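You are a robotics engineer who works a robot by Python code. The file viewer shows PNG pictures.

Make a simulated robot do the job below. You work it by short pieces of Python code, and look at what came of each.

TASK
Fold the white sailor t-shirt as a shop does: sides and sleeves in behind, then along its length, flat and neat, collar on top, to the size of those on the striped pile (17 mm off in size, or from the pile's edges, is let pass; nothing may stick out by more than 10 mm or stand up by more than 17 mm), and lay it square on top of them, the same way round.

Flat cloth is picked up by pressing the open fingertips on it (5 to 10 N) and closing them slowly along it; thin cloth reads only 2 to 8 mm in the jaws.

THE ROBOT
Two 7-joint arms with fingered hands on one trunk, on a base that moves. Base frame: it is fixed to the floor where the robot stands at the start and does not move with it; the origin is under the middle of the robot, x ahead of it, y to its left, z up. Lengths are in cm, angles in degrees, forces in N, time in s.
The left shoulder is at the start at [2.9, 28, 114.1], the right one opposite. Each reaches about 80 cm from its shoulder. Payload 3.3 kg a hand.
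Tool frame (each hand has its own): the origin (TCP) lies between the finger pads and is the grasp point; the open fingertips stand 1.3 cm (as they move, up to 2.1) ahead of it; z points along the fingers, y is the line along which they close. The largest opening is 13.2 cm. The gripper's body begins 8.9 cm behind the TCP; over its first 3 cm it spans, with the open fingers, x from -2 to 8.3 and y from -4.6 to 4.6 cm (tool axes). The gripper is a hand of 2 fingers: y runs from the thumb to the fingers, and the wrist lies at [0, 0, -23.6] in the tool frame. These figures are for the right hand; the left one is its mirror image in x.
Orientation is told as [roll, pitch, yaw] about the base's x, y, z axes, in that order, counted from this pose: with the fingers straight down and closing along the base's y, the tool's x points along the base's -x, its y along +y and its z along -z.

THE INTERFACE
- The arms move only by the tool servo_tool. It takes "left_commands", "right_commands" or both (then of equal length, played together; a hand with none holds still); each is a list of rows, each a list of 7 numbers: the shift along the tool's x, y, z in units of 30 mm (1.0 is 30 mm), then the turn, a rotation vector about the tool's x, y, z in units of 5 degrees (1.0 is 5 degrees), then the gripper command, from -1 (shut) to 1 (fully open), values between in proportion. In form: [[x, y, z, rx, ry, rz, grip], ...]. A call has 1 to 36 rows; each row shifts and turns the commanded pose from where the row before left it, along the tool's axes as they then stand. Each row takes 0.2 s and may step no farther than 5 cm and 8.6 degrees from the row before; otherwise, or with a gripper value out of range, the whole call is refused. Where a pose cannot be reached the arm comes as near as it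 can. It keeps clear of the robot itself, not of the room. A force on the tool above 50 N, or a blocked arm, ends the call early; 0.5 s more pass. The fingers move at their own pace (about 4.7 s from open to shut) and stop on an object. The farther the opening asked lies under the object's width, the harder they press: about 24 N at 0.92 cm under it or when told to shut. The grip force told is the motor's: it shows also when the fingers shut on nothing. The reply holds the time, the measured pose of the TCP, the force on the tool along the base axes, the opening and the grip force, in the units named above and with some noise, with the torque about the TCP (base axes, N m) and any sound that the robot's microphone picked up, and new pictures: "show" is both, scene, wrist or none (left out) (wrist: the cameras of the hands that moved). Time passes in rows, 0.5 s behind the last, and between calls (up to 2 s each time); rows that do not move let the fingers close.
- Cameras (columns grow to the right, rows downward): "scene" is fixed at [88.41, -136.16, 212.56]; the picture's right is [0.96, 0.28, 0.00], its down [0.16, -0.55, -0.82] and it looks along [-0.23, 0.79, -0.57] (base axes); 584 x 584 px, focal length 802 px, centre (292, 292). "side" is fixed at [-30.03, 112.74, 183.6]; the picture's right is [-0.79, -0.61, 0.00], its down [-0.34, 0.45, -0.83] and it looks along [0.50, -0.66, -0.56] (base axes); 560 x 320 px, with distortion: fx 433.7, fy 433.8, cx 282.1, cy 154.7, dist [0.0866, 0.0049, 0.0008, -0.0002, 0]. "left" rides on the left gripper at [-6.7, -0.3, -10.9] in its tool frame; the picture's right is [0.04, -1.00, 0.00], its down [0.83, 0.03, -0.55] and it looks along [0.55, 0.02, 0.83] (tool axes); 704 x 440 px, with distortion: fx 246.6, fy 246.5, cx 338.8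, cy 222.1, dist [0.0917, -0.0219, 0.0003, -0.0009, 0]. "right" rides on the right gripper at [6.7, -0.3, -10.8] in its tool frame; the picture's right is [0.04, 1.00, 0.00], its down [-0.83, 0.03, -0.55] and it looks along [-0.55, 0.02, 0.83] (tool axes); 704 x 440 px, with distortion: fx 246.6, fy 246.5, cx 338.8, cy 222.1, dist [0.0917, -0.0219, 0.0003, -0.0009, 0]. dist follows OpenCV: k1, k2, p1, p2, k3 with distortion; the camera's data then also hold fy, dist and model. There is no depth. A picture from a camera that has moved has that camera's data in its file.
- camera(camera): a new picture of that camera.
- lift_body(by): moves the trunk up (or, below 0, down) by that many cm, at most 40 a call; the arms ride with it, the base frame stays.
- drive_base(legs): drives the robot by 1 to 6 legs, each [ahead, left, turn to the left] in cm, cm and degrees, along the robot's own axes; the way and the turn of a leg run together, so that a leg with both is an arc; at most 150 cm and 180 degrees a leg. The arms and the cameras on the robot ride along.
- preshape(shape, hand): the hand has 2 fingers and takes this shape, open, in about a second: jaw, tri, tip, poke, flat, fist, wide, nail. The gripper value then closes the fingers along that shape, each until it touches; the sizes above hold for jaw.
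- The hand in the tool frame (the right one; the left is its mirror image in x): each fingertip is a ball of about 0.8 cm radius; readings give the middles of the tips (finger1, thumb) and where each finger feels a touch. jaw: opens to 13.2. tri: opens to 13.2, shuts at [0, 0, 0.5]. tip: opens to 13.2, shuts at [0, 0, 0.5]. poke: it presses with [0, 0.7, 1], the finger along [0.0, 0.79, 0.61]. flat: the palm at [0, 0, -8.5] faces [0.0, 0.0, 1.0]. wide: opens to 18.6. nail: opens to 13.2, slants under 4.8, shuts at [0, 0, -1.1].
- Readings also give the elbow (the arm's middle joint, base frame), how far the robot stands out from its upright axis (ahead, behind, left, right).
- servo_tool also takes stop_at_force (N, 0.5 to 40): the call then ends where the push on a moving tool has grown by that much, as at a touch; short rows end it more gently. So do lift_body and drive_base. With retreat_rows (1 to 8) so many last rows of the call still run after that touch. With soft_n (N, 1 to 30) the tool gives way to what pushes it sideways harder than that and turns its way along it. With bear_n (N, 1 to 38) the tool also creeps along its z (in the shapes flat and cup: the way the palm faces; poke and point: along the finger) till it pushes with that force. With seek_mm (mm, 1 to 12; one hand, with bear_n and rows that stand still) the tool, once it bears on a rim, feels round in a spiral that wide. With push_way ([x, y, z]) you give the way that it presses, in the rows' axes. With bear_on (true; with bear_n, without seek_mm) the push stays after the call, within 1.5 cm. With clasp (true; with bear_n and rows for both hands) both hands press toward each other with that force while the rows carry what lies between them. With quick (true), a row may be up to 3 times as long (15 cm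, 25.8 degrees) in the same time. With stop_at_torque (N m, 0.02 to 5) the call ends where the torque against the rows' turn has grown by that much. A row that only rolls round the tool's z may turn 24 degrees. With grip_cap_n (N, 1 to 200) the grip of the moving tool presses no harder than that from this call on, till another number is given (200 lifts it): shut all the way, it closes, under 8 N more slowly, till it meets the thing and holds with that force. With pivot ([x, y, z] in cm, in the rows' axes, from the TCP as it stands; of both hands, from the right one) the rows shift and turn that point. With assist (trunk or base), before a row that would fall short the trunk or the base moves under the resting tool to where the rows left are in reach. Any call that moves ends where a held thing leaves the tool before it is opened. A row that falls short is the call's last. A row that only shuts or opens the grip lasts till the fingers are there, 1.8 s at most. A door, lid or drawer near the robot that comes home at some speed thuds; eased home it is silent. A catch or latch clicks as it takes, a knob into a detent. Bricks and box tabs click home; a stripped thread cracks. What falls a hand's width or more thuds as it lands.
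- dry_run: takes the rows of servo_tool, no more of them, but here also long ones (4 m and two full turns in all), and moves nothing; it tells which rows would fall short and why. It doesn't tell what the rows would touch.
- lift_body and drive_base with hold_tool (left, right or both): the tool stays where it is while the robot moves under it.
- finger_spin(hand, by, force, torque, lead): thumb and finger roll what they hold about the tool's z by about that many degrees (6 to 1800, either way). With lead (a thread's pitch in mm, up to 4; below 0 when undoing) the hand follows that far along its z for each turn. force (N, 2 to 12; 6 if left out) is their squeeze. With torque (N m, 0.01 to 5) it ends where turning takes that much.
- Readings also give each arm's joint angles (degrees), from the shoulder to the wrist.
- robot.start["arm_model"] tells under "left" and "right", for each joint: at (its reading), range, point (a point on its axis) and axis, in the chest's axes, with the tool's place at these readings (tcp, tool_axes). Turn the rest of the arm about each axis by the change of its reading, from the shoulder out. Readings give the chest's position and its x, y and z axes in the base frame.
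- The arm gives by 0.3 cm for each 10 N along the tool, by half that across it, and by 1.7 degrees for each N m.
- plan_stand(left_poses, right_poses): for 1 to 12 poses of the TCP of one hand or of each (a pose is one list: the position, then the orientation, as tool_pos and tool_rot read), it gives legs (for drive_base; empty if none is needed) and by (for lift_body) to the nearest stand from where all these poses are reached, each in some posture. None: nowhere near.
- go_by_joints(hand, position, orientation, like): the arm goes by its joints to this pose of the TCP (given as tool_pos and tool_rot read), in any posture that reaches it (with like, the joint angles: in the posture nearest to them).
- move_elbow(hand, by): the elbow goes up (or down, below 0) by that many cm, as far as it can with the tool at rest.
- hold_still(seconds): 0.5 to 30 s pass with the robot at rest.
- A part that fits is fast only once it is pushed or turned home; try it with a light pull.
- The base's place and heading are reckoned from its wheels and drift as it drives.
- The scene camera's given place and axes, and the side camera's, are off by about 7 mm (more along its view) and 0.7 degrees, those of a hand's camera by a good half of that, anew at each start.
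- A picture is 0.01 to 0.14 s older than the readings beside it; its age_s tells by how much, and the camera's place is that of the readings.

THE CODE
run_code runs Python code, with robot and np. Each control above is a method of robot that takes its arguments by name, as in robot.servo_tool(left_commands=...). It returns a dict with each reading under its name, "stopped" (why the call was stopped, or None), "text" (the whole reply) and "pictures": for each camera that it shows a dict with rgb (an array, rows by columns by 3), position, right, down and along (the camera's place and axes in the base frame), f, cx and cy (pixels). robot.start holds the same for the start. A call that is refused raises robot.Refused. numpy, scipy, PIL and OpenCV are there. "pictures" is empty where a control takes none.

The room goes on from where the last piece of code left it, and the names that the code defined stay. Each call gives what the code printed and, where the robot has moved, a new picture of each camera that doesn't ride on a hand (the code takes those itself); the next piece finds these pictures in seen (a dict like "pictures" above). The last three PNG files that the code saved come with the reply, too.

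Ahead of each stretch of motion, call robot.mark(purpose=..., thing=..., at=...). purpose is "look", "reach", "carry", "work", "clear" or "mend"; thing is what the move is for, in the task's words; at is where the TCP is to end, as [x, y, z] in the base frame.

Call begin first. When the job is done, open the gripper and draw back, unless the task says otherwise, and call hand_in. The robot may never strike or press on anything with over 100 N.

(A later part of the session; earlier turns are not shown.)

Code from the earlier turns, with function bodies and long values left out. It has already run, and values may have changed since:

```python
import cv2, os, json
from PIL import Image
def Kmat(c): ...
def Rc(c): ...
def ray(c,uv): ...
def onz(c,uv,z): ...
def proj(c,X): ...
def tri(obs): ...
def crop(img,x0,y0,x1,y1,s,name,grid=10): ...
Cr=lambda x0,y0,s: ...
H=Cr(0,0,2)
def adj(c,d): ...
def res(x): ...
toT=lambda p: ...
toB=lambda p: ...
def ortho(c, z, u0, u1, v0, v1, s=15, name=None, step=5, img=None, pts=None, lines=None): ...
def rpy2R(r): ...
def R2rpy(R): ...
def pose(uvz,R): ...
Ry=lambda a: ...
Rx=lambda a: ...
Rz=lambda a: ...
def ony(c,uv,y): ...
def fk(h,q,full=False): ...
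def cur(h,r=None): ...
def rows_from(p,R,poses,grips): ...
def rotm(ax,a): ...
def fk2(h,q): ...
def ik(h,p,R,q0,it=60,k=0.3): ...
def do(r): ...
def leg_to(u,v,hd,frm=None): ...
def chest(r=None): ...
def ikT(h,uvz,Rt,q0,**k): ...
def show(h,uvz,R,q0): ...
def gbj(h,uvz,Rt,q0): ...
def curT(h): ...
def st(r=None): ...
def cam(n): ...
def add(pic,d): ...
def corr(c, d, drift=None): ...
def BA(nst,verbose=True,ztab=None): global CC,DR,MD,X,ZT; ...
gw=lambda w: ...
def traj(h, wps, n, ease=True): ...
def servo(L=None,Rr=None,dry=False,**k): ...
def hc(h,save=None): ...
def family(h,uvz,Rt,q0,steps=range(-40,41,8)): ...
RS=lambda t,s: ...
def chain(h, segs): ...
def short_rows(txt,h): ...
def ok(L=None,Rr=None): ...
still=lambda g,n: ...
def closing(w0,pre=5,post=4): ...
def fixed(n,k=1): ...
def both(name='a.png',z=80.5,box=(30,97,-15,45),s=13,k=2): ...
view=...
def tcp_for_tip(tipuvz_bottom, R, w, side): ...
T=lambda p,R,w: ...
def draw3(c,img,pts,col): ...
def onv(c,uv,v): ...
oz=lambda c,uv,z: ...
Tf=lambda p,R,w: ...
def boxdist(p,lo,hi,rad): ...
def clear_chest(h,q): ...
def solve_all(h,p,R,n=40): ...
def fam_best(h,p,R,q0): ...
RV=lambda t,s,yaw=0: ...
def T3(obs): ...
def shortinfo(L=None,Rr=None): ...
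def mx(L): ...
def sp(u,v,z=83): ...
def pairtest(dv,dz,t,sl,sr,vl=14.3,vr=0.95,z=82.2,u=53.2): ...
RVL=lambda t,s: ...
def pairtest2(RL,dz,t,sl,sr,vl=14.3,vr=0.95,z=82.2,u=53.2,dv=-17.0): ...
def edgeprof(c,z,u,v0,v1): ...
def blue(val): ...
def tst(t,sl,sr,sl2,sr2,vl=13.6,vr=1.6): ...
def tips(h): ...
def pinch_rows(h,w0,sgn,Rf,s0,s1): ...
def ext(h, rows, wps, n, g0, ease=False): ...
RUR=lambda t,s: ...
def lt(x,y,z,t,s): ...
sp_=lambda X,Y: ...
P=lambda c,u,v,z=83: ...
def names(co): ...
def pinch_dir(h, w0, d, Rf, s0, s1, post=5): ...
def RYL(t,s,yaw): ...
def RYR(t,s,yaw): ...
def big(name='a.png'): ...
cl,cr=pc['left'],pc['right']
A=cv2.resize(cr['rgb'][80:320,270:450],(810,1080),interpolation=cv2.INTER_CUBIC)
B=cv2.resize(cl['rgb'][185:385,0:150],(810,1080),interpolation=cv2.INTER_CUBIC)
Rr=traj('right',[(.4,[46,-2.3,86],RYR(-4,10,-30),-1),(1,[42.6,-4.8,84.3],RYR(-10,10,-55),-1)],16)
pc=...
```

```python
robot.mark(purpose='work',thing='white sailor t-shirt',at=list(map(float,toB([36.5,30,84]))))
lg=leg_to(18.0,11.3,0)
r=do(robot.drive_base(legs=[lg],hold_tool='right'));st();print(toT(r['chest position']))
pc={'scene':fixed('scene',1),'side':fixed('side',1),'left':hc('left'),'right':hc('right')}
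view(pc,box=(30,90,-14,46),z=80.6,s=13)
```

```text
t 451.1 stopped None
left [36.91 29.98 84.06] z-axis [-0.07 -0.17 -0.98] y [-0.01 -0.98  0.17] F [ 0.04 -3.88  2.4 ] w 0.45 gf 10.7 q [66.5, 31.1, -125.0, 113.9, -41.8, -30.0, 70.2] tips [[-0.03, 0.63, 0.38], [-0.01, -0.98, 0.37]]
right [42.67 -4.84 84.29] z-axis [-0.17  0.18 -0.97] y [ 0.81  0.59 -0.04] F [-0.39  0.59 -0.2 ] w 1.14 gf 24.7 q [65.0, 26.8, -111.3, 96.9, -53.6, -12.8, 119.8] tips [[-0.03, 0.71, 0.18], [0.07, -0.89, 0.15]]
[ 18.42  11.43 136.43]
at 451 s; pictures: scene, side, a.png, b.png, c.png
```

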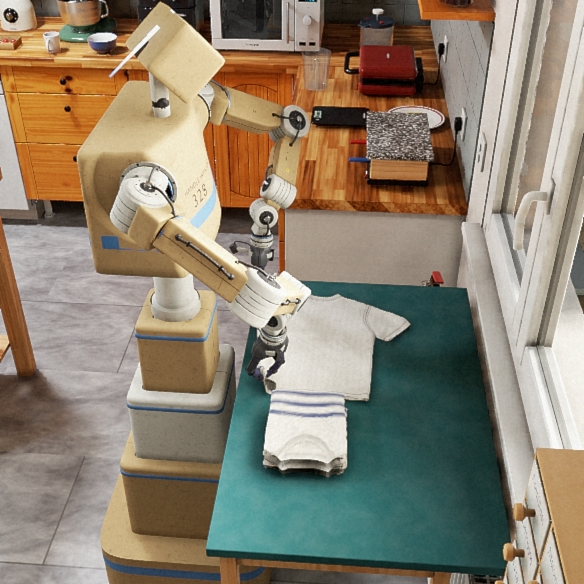

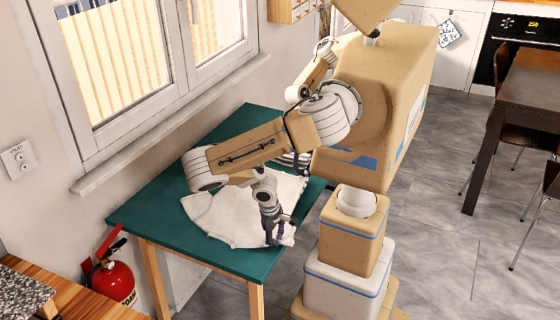

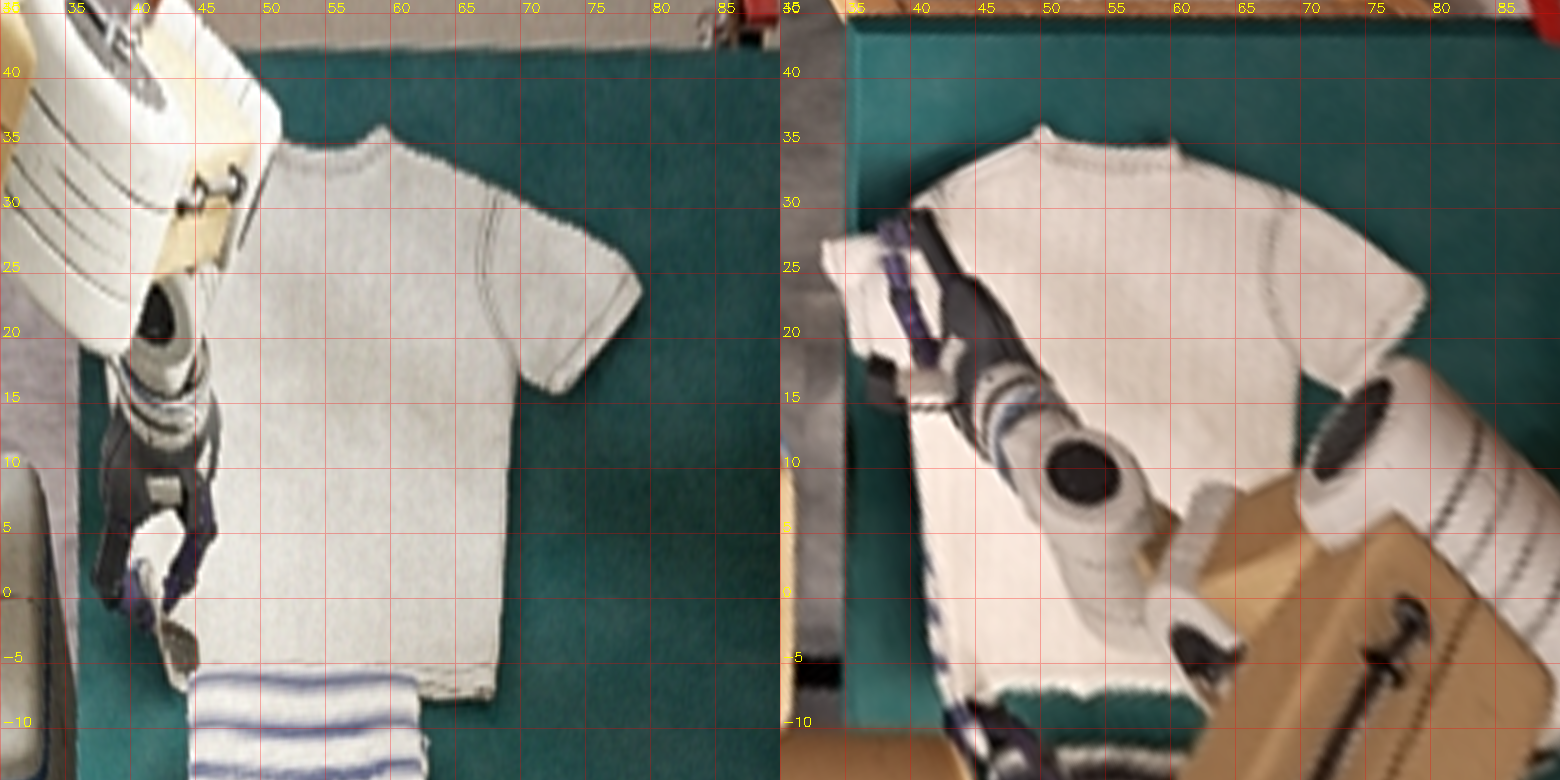

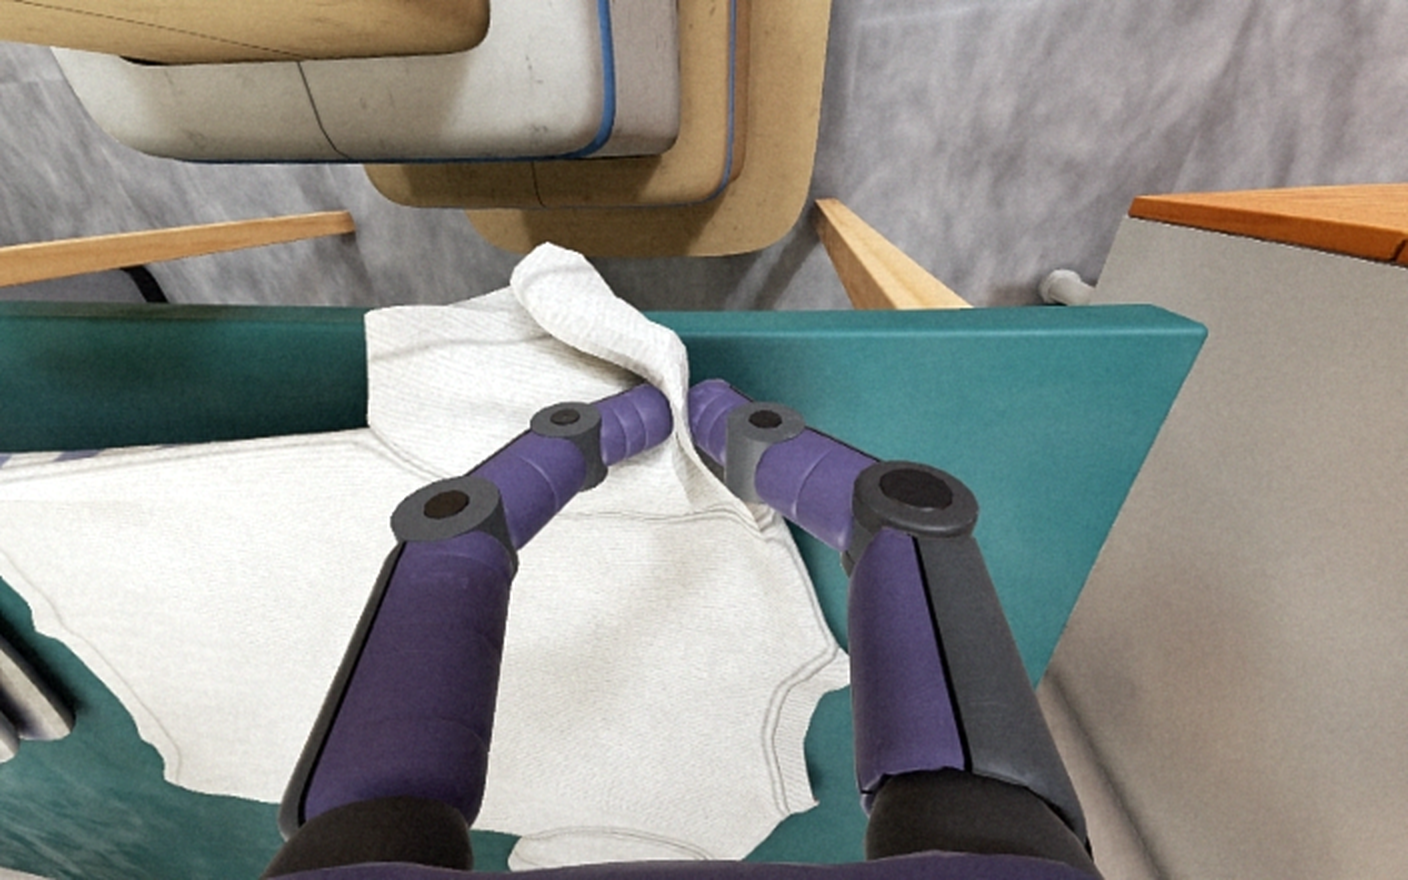

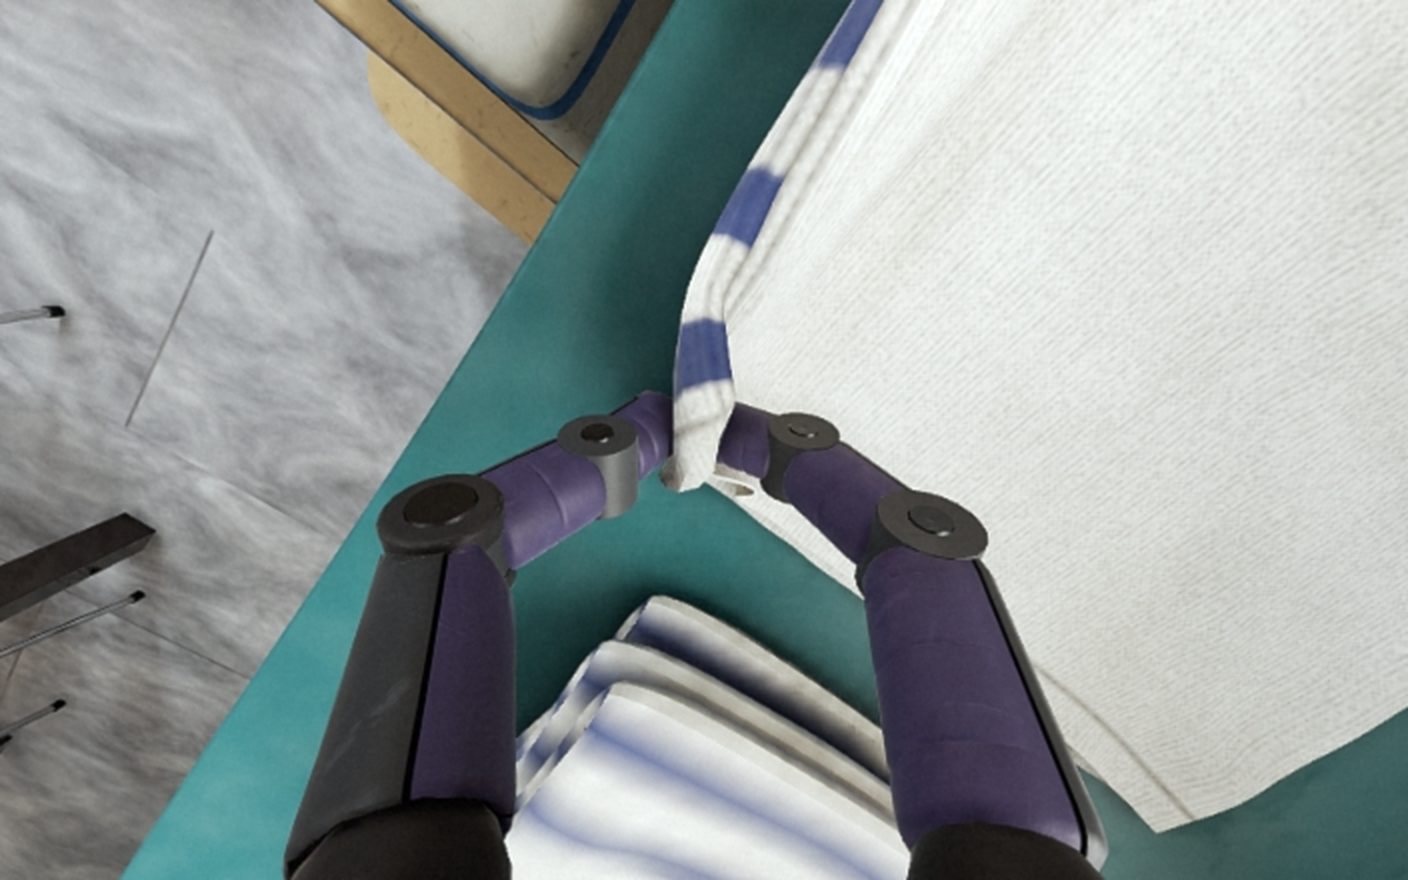

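```python
n=28
L=traj('left',[(.2,[38.6,29.7,86.8],RYL(-10,-10,0),-1),(.36,[41.6,29.4,88.9],RYL(-17,-10,0),-1),(.52,[45.3,29.2,89.7],RYL(-24,-10,0),-1),(.68,[48.8,29.1,88.8],RYL(-30,-10,0),-1),(.85,[51.7,28.9,86.5],RYL(-35,-10,0),-1),(1,[53.2,28.8,84.2],RYL(-38,-10,0),-1)],n)
Rr=traj('right',[(.2,[43,-4.8,85.1],RYR(-10,10,-60),-1),(.36,[43.7,-4.8,85.5],RYR(-11,10,-65),-1),(.52,[44.7,-4.8,85.6],RYR(-12,10,-70),-1),(.68,[45.7,-4.9,85.2],RYR(-14,10,-75),-1),(.85,[46.6,-4.9,84.3],RYR(-16,10,-78),-1),(1,[47.1,-5,83.4],RYR(-18,10,-80),-1)],n)
for x in L+Rr:x[6]=-1
print(mx(L),mx(Rr))
if ok(L,Rr):
    robot.mark(purpose='work',thing='near side and sleeve of the white sailor t-shirt',at=list(map(float,toB([53.2,28.8,84.2]))))
    r=servo(L,Rr,show='both')
    pc={k:corr(v,MD[k]) for k,v in r['pictures'].items()};pc['side']=fixed('side',1)
    view(pc,box=(34,84,-14,42),z=81,s=15)
```

```text
(1.37, 2.5) (0.39, 2.02)
left hand would fall short: row 20, 21, 22, 23, 24, 25, 26 (row 20: joint 3 at its end (1 is at the shoulder); short by 0.6 cm and 1.0 degrees; the last pose is in reach with the trunk moved by -15.0 cm; with assist the robot looks for a place from which the rows are in reach)
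left fingertips at the last pose, as now bent (base frame): [[46.4, 37.9, 84.0], [46.1, 39.5, 83.7]]
right fingertips at the last pose, as now bent (base frame): [[47.7, 4.6, 83.1], [46.3, 4.0, 83.5]]
at 451 s; pictures: scene, side
```

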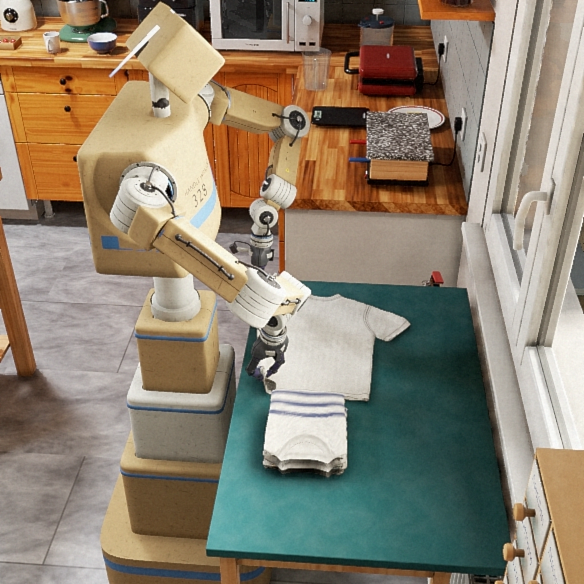

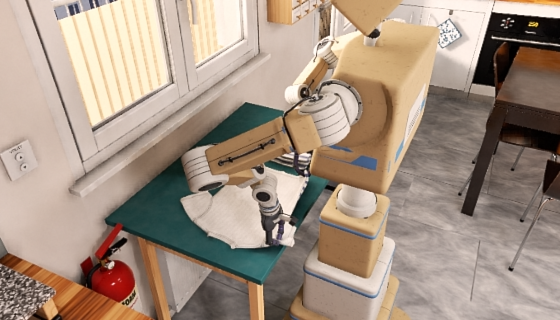

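```python
for k in(.85,.72,.6,.4):
    L=traj('left',[(.2,[38.6,29.7,86.8],RYL(-10*k,-10,0),-1),(.36,[41.6,29.4,88.9],RYL(-17*k,-10,0),-1),(.52,[45.3,29.2,89.7],RYL(-24*k,-10,0),-1),(.68,[48.8,29.1,88.8],RYL(-30*k,-10,0),-1),(.85,[51.7,28.9,86.5],RYL(-35*k,-10,0),-1),(1,[53.2,28.8,84.2],RYL(-38*k,-10,0),-1)],n)
    for x in L:x[6]=-1
    if ok(L,Rr):
        print(k)
        robot.mark(purpose='work',thing='near side and sleeve of the white sailor t-shirt',at=list(map(float,toB([53.2,28.8,84.2]))))
        r=servo(L,Rr,show='both')
        pc={k:corr(v,MD[k]) for k,v in r['pictures'].items()};pc['side']=fixed('side',1)
        view(pc,box=(34,84,-14,42),z=81,s=15)
        break
```

```text
left hand would fall short: row 22, 23, 24, 25, 26 (row 22: joint 3 at its end (1 is at the shoulder); short by 0.3 cm and 0.0 degrees; the last pose is in reach with the trunk moved by -10.0 cm; with assist the robot looks for a place from which the rows are in reach)
left fingertips at the last pose, as now bent (base frame): [[46.4, 37.9, 84.0], [46.1, 39.5, 83.7]]
right fingertips at the last pose, as now bent (base frame): [[47.7, 4.6, 83.1], [46.3, 4.0, 83.5]]
0.72
t 457.8 stopped None
left [52.79 28.56 84.81] z-axis [-0.46 -0.16 -0.88] y [ 0.01 -0.98  0.18] F [ 0.94 -2.94  2.1 ] w 0.45 gf 10.6 q [68.7, -5.3, -145.0, 28.3, -50.4, 56.5, 48.8] tips [[-0.03, 0.63, 0.38], [-0.01, -0.98, 0.37]]
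right [47.13 -4.99 83.4 ] z-axis [-0.31  0.17 -0.94] y [ 0.94  0.23 -0.27] F [ 0.   0.  -0.2] w 1.14 gf 24.1 q [64.2, 18.1, -106.7, 70.7, -61.8, 4.7, 130.6] tips [[-0.03, 0.71, 0.18], [0.07, -0.89, 0.15]]
at 458 s; pictures: scene, side, a.png, b.png, c.png
```

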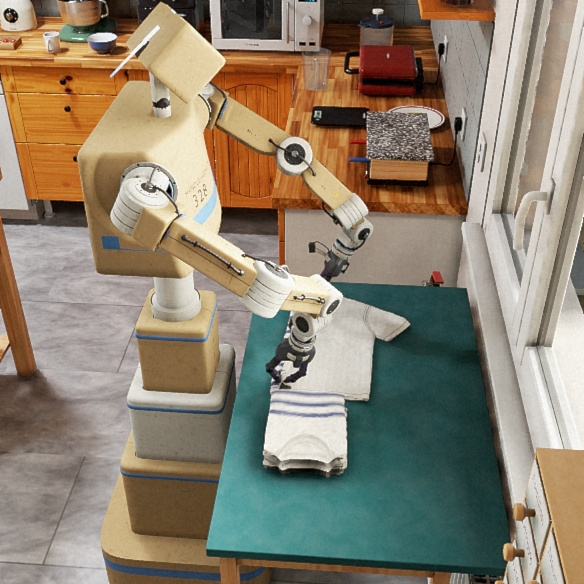

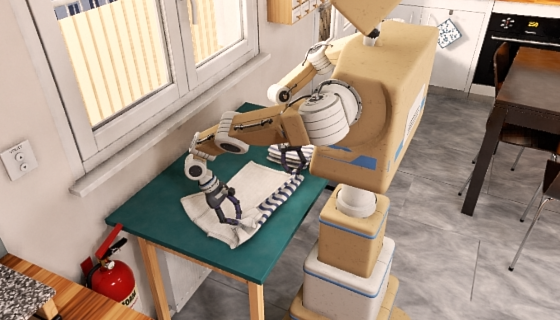

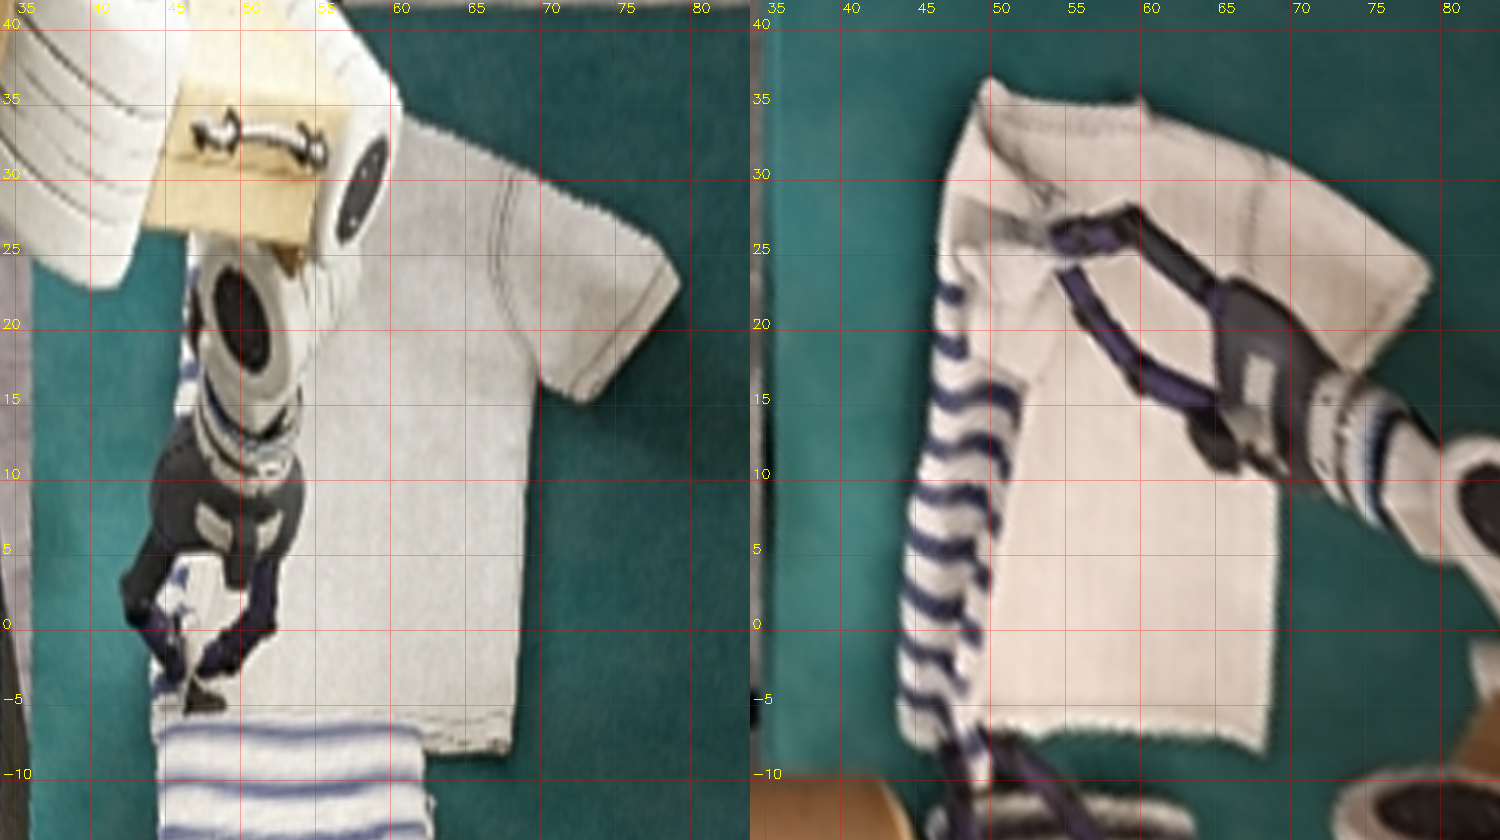

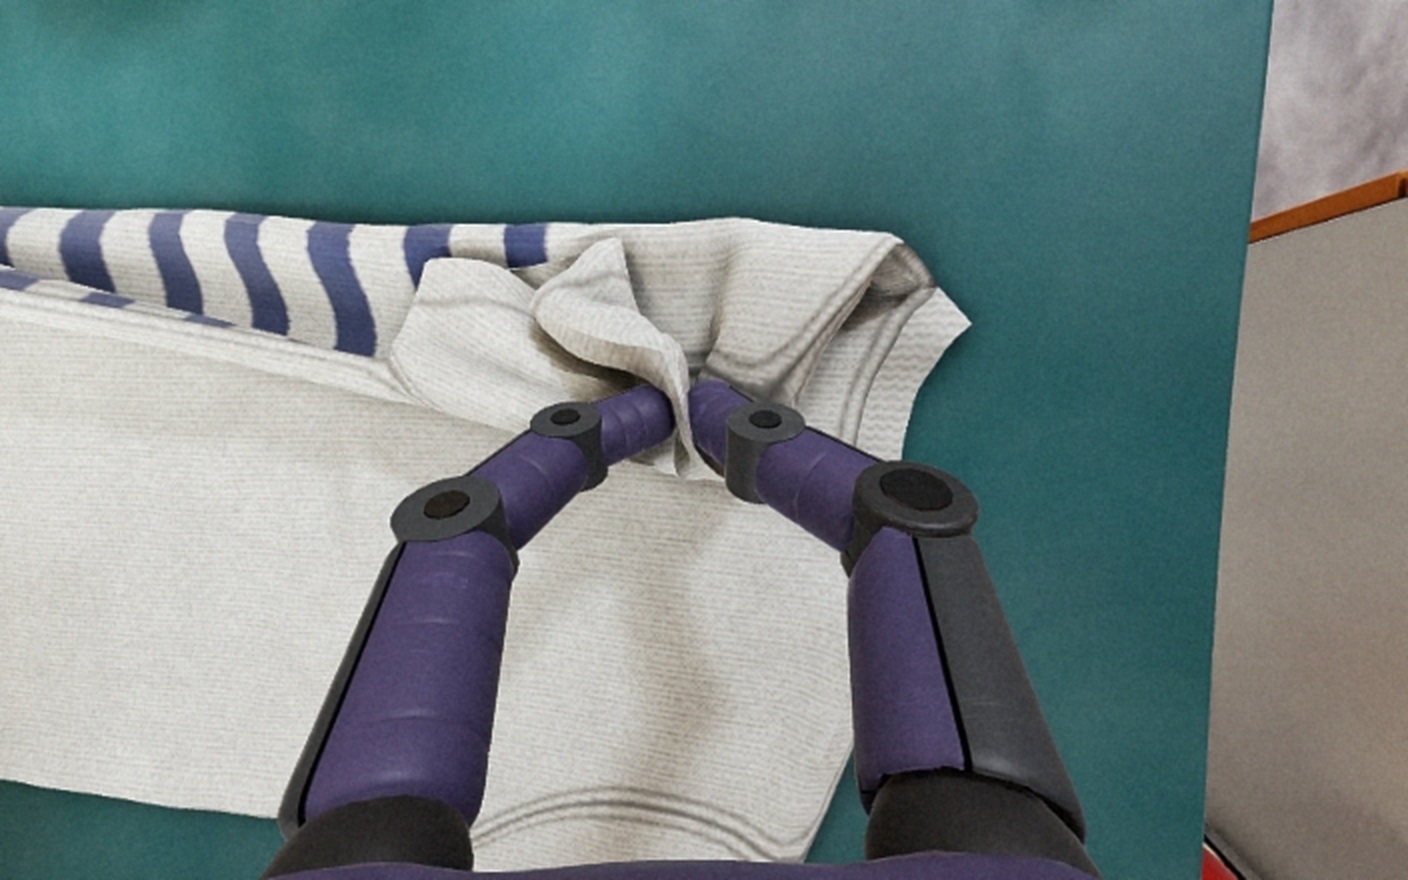

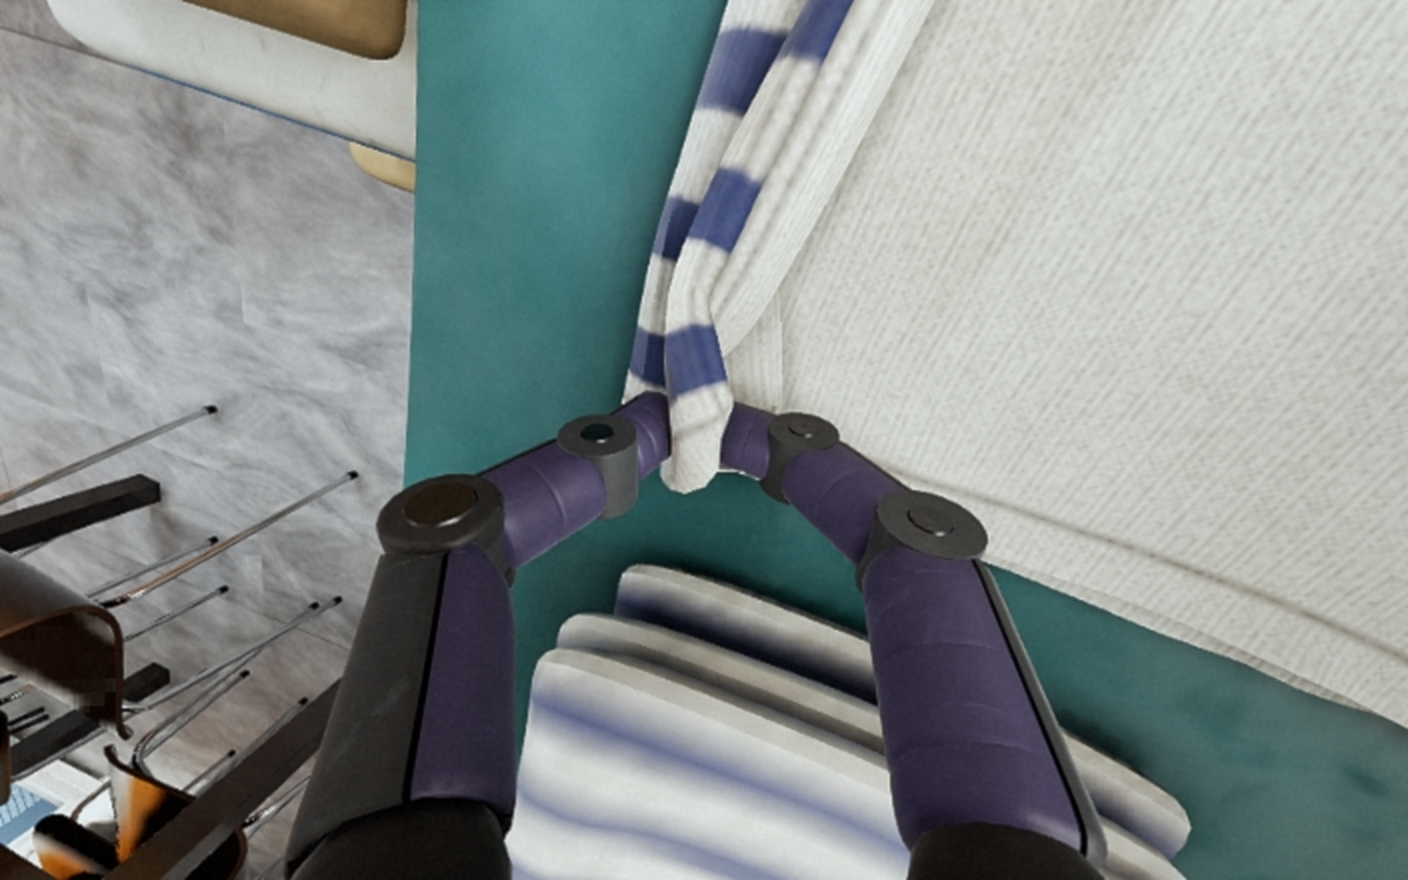

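```python
n=16
L=traj('left',[(.45,[52.8,28.6,85.0],RYL(-26,-10,0),gw(3.5)),(.7,[53,28.2,87],RYL(-18,-10,0),gw(4)),(1,[50,26.5,91],RYL(-6,-10,0),gw(4))],n,ease=False)
Rr=traj('right',[(.3,[48.2,-4.9,83.2],RYR(-14,10,-82),gw(2.6)),(.55,[50.2,-4.8,83.0],RYR(-8,10,-86),gw(4)),(.8,[52.8,-4.6,83.4],RYR(-3,10,-90),gw(4)),(1,[54,-4.6,86],RYR(0,10,-90),gw(4))],n,ease=False)
print(mx(L),mx(Rr))
if ok(L,Rr):
    r=servo(L,Rr,show='both')
    pc={k:corr(v,MD[k]) for k,v in r['pictures'].items()};pc['side']=fixed('side',2)
    view(pc,box=(34,84,-14,42),z=81,s=15)
```

```text
(1.45, 2.72) (1.14, 1.98)
t 461.5 stopped None
left [49.85 26.53 91.06] z-axis [-0.1  -0.18 -0.98] y [ 0.   -0.98  0.18] F [-0.02 -2.65  2.2 ] w 3.87 gf 0.0 q [77.7, 24.6, -110.4, 97.3, -57.8, -5.9, 69.9] tips [[0.06, 2.69, 0.5], [0.02, -2.75, 0.45]]
right [53.95 -4.63 86.05] z-axis [-0.    0.17 -0.98] y [ 1.  0. -0.] F [-0.14 -0.18  0.  ] w 3.84 gf 0.0 q [66.5, 24.0, -102.2, 82.9, -56.7, -13.1, 144.7] tips [[0.08, 2.73, 0.52], [0.06, -2.8, 0.45]]
at 461 s; pictures: scene, side, a.png, b.png, c.png
```

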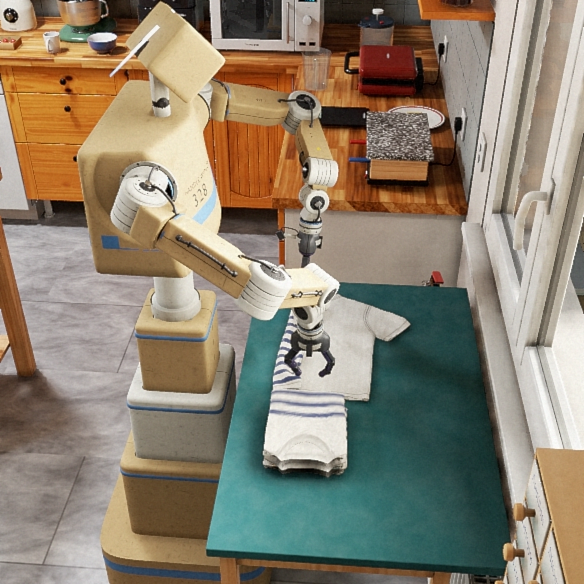

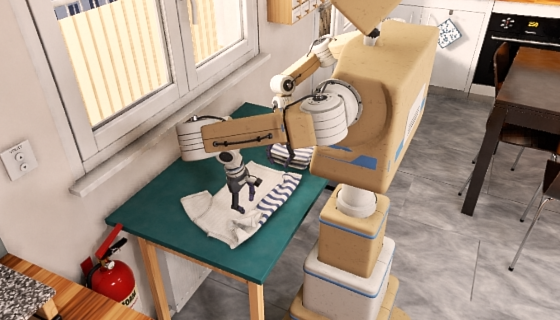

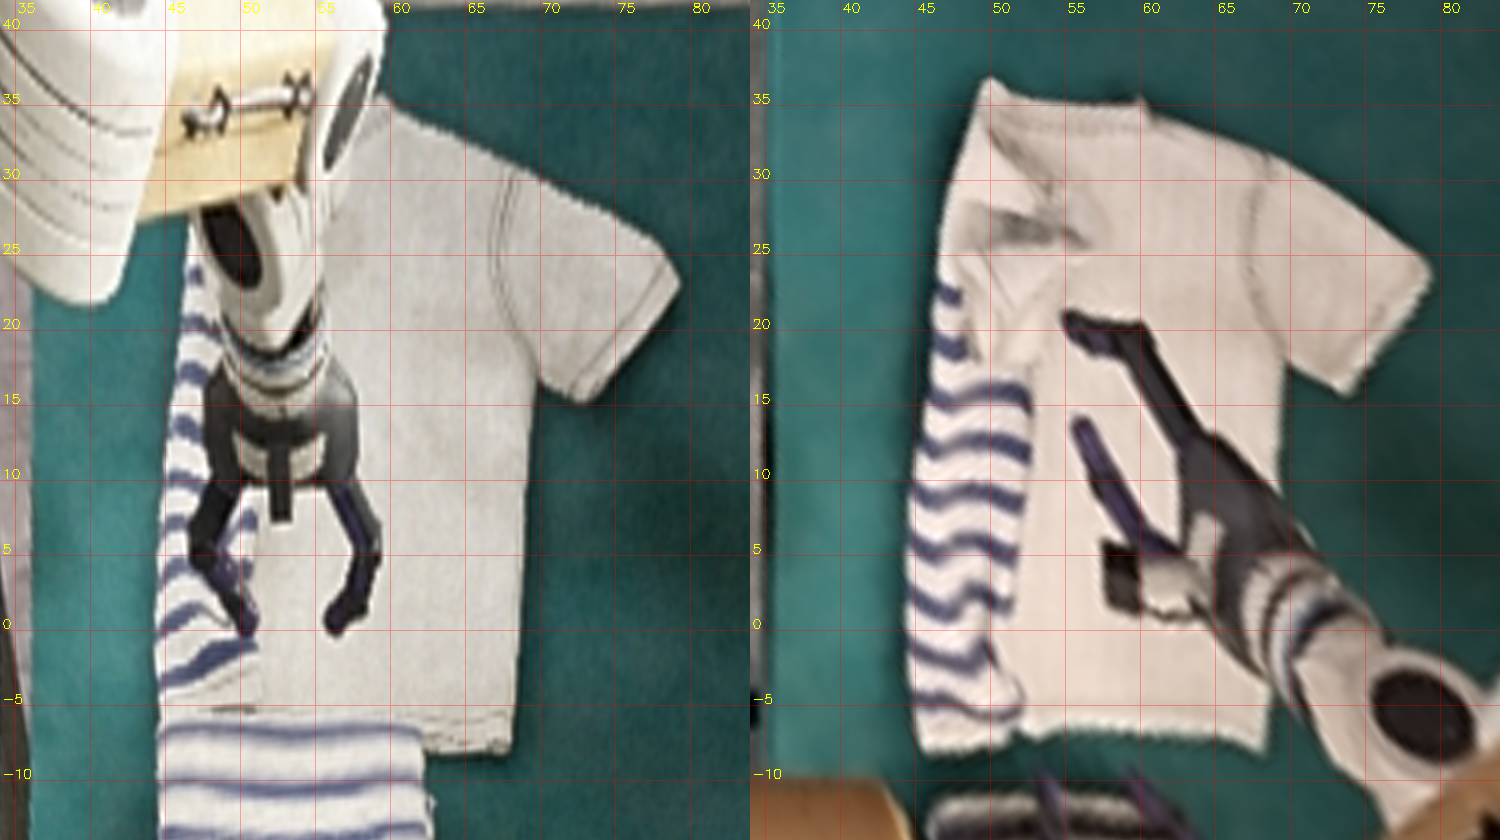

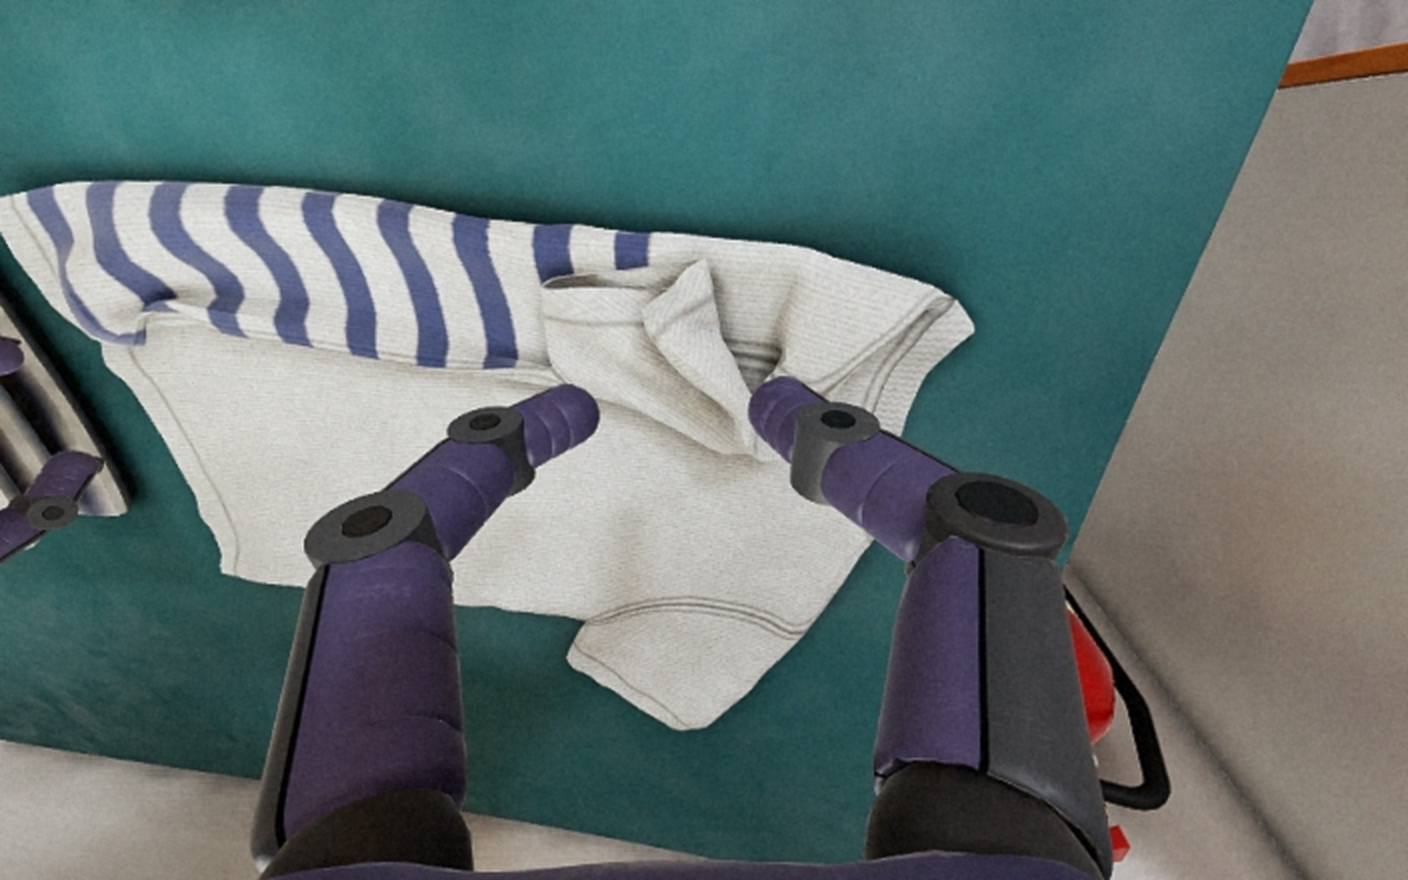

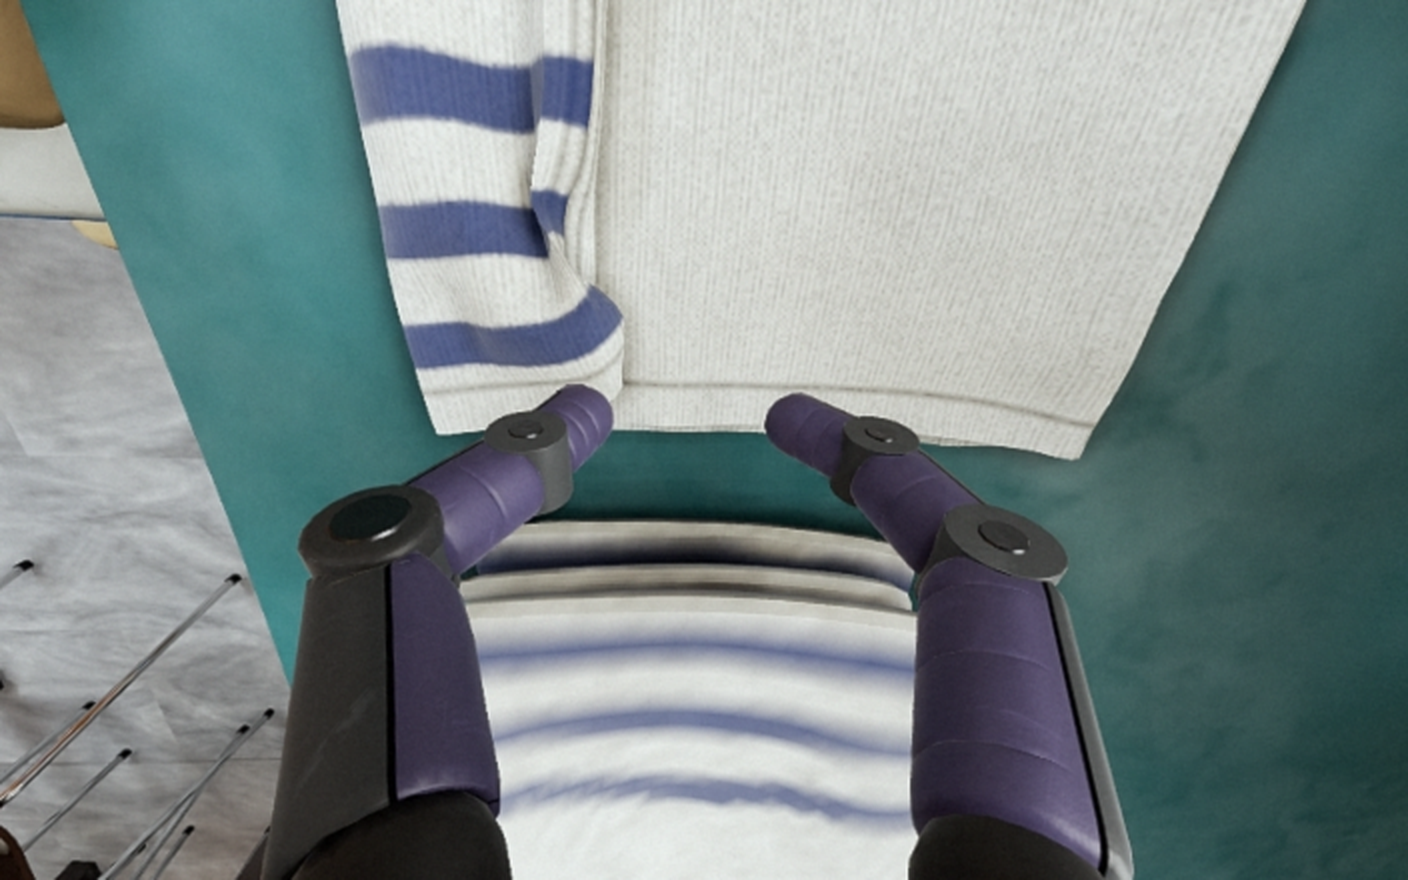

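```python
cl,cr=pc['left'],pc['right']
Image.fromarray(np.hstack([ortho(cl,81.2,40,72,-10,40,22),ortho(pc['side'],81.2,40,72,-10,40,22)])).save('a.png')
Image.fromarray(cv2.resize(cl['rgb'][95:255,250:500],(1500,960),interpolation=cv2.INTER_CUBIC)).save('b.png')
Image.fromarray(ortho(cr,81,40,72,-12,8,36)).save('c.png')
for p in[(543,285),(705,262),(645,315),(550,365),(760,458),(950,298),(972,328),(820,252)]:
    print(p,[np.round(oz(cl,H(*p),z)[:2],1) for z in(81,82.5,84)])
```

```text
(543, 285) [array([48.5, 18.7]), array([48.3, 19.4]), array([48. , 20.1])]
(705, 262) [array([47.5, 25.9]), array([47.3, 26.1]), array([47.1, 26.3])]
(645, 315) [array([49.7, 23.3]), array([49.4, 23.6]), array([49., 24.])]
(550, 365) [array([52.2, 18.4]), array([51.7, 19.1]), array([51.1, 19.9])]
(760, 458) [array([56.6, 28.7]), array([55.8, 28.7]), array([54.9, 28.7])]
(950, 298) [array([49. , 35.4]), array([48.7, 34.9]), array([48.4, 34.5])]
(972, 328) [array([50.1, 36.4]), array([49.7, 35.9]), array([49.3, 35.4])]
(820, 252) [array([47.2, 30.4]), array([47. , 30.3]), array([46.8, 30.2])]
at 461 s; pictures: a.png, b.png, c.png
```

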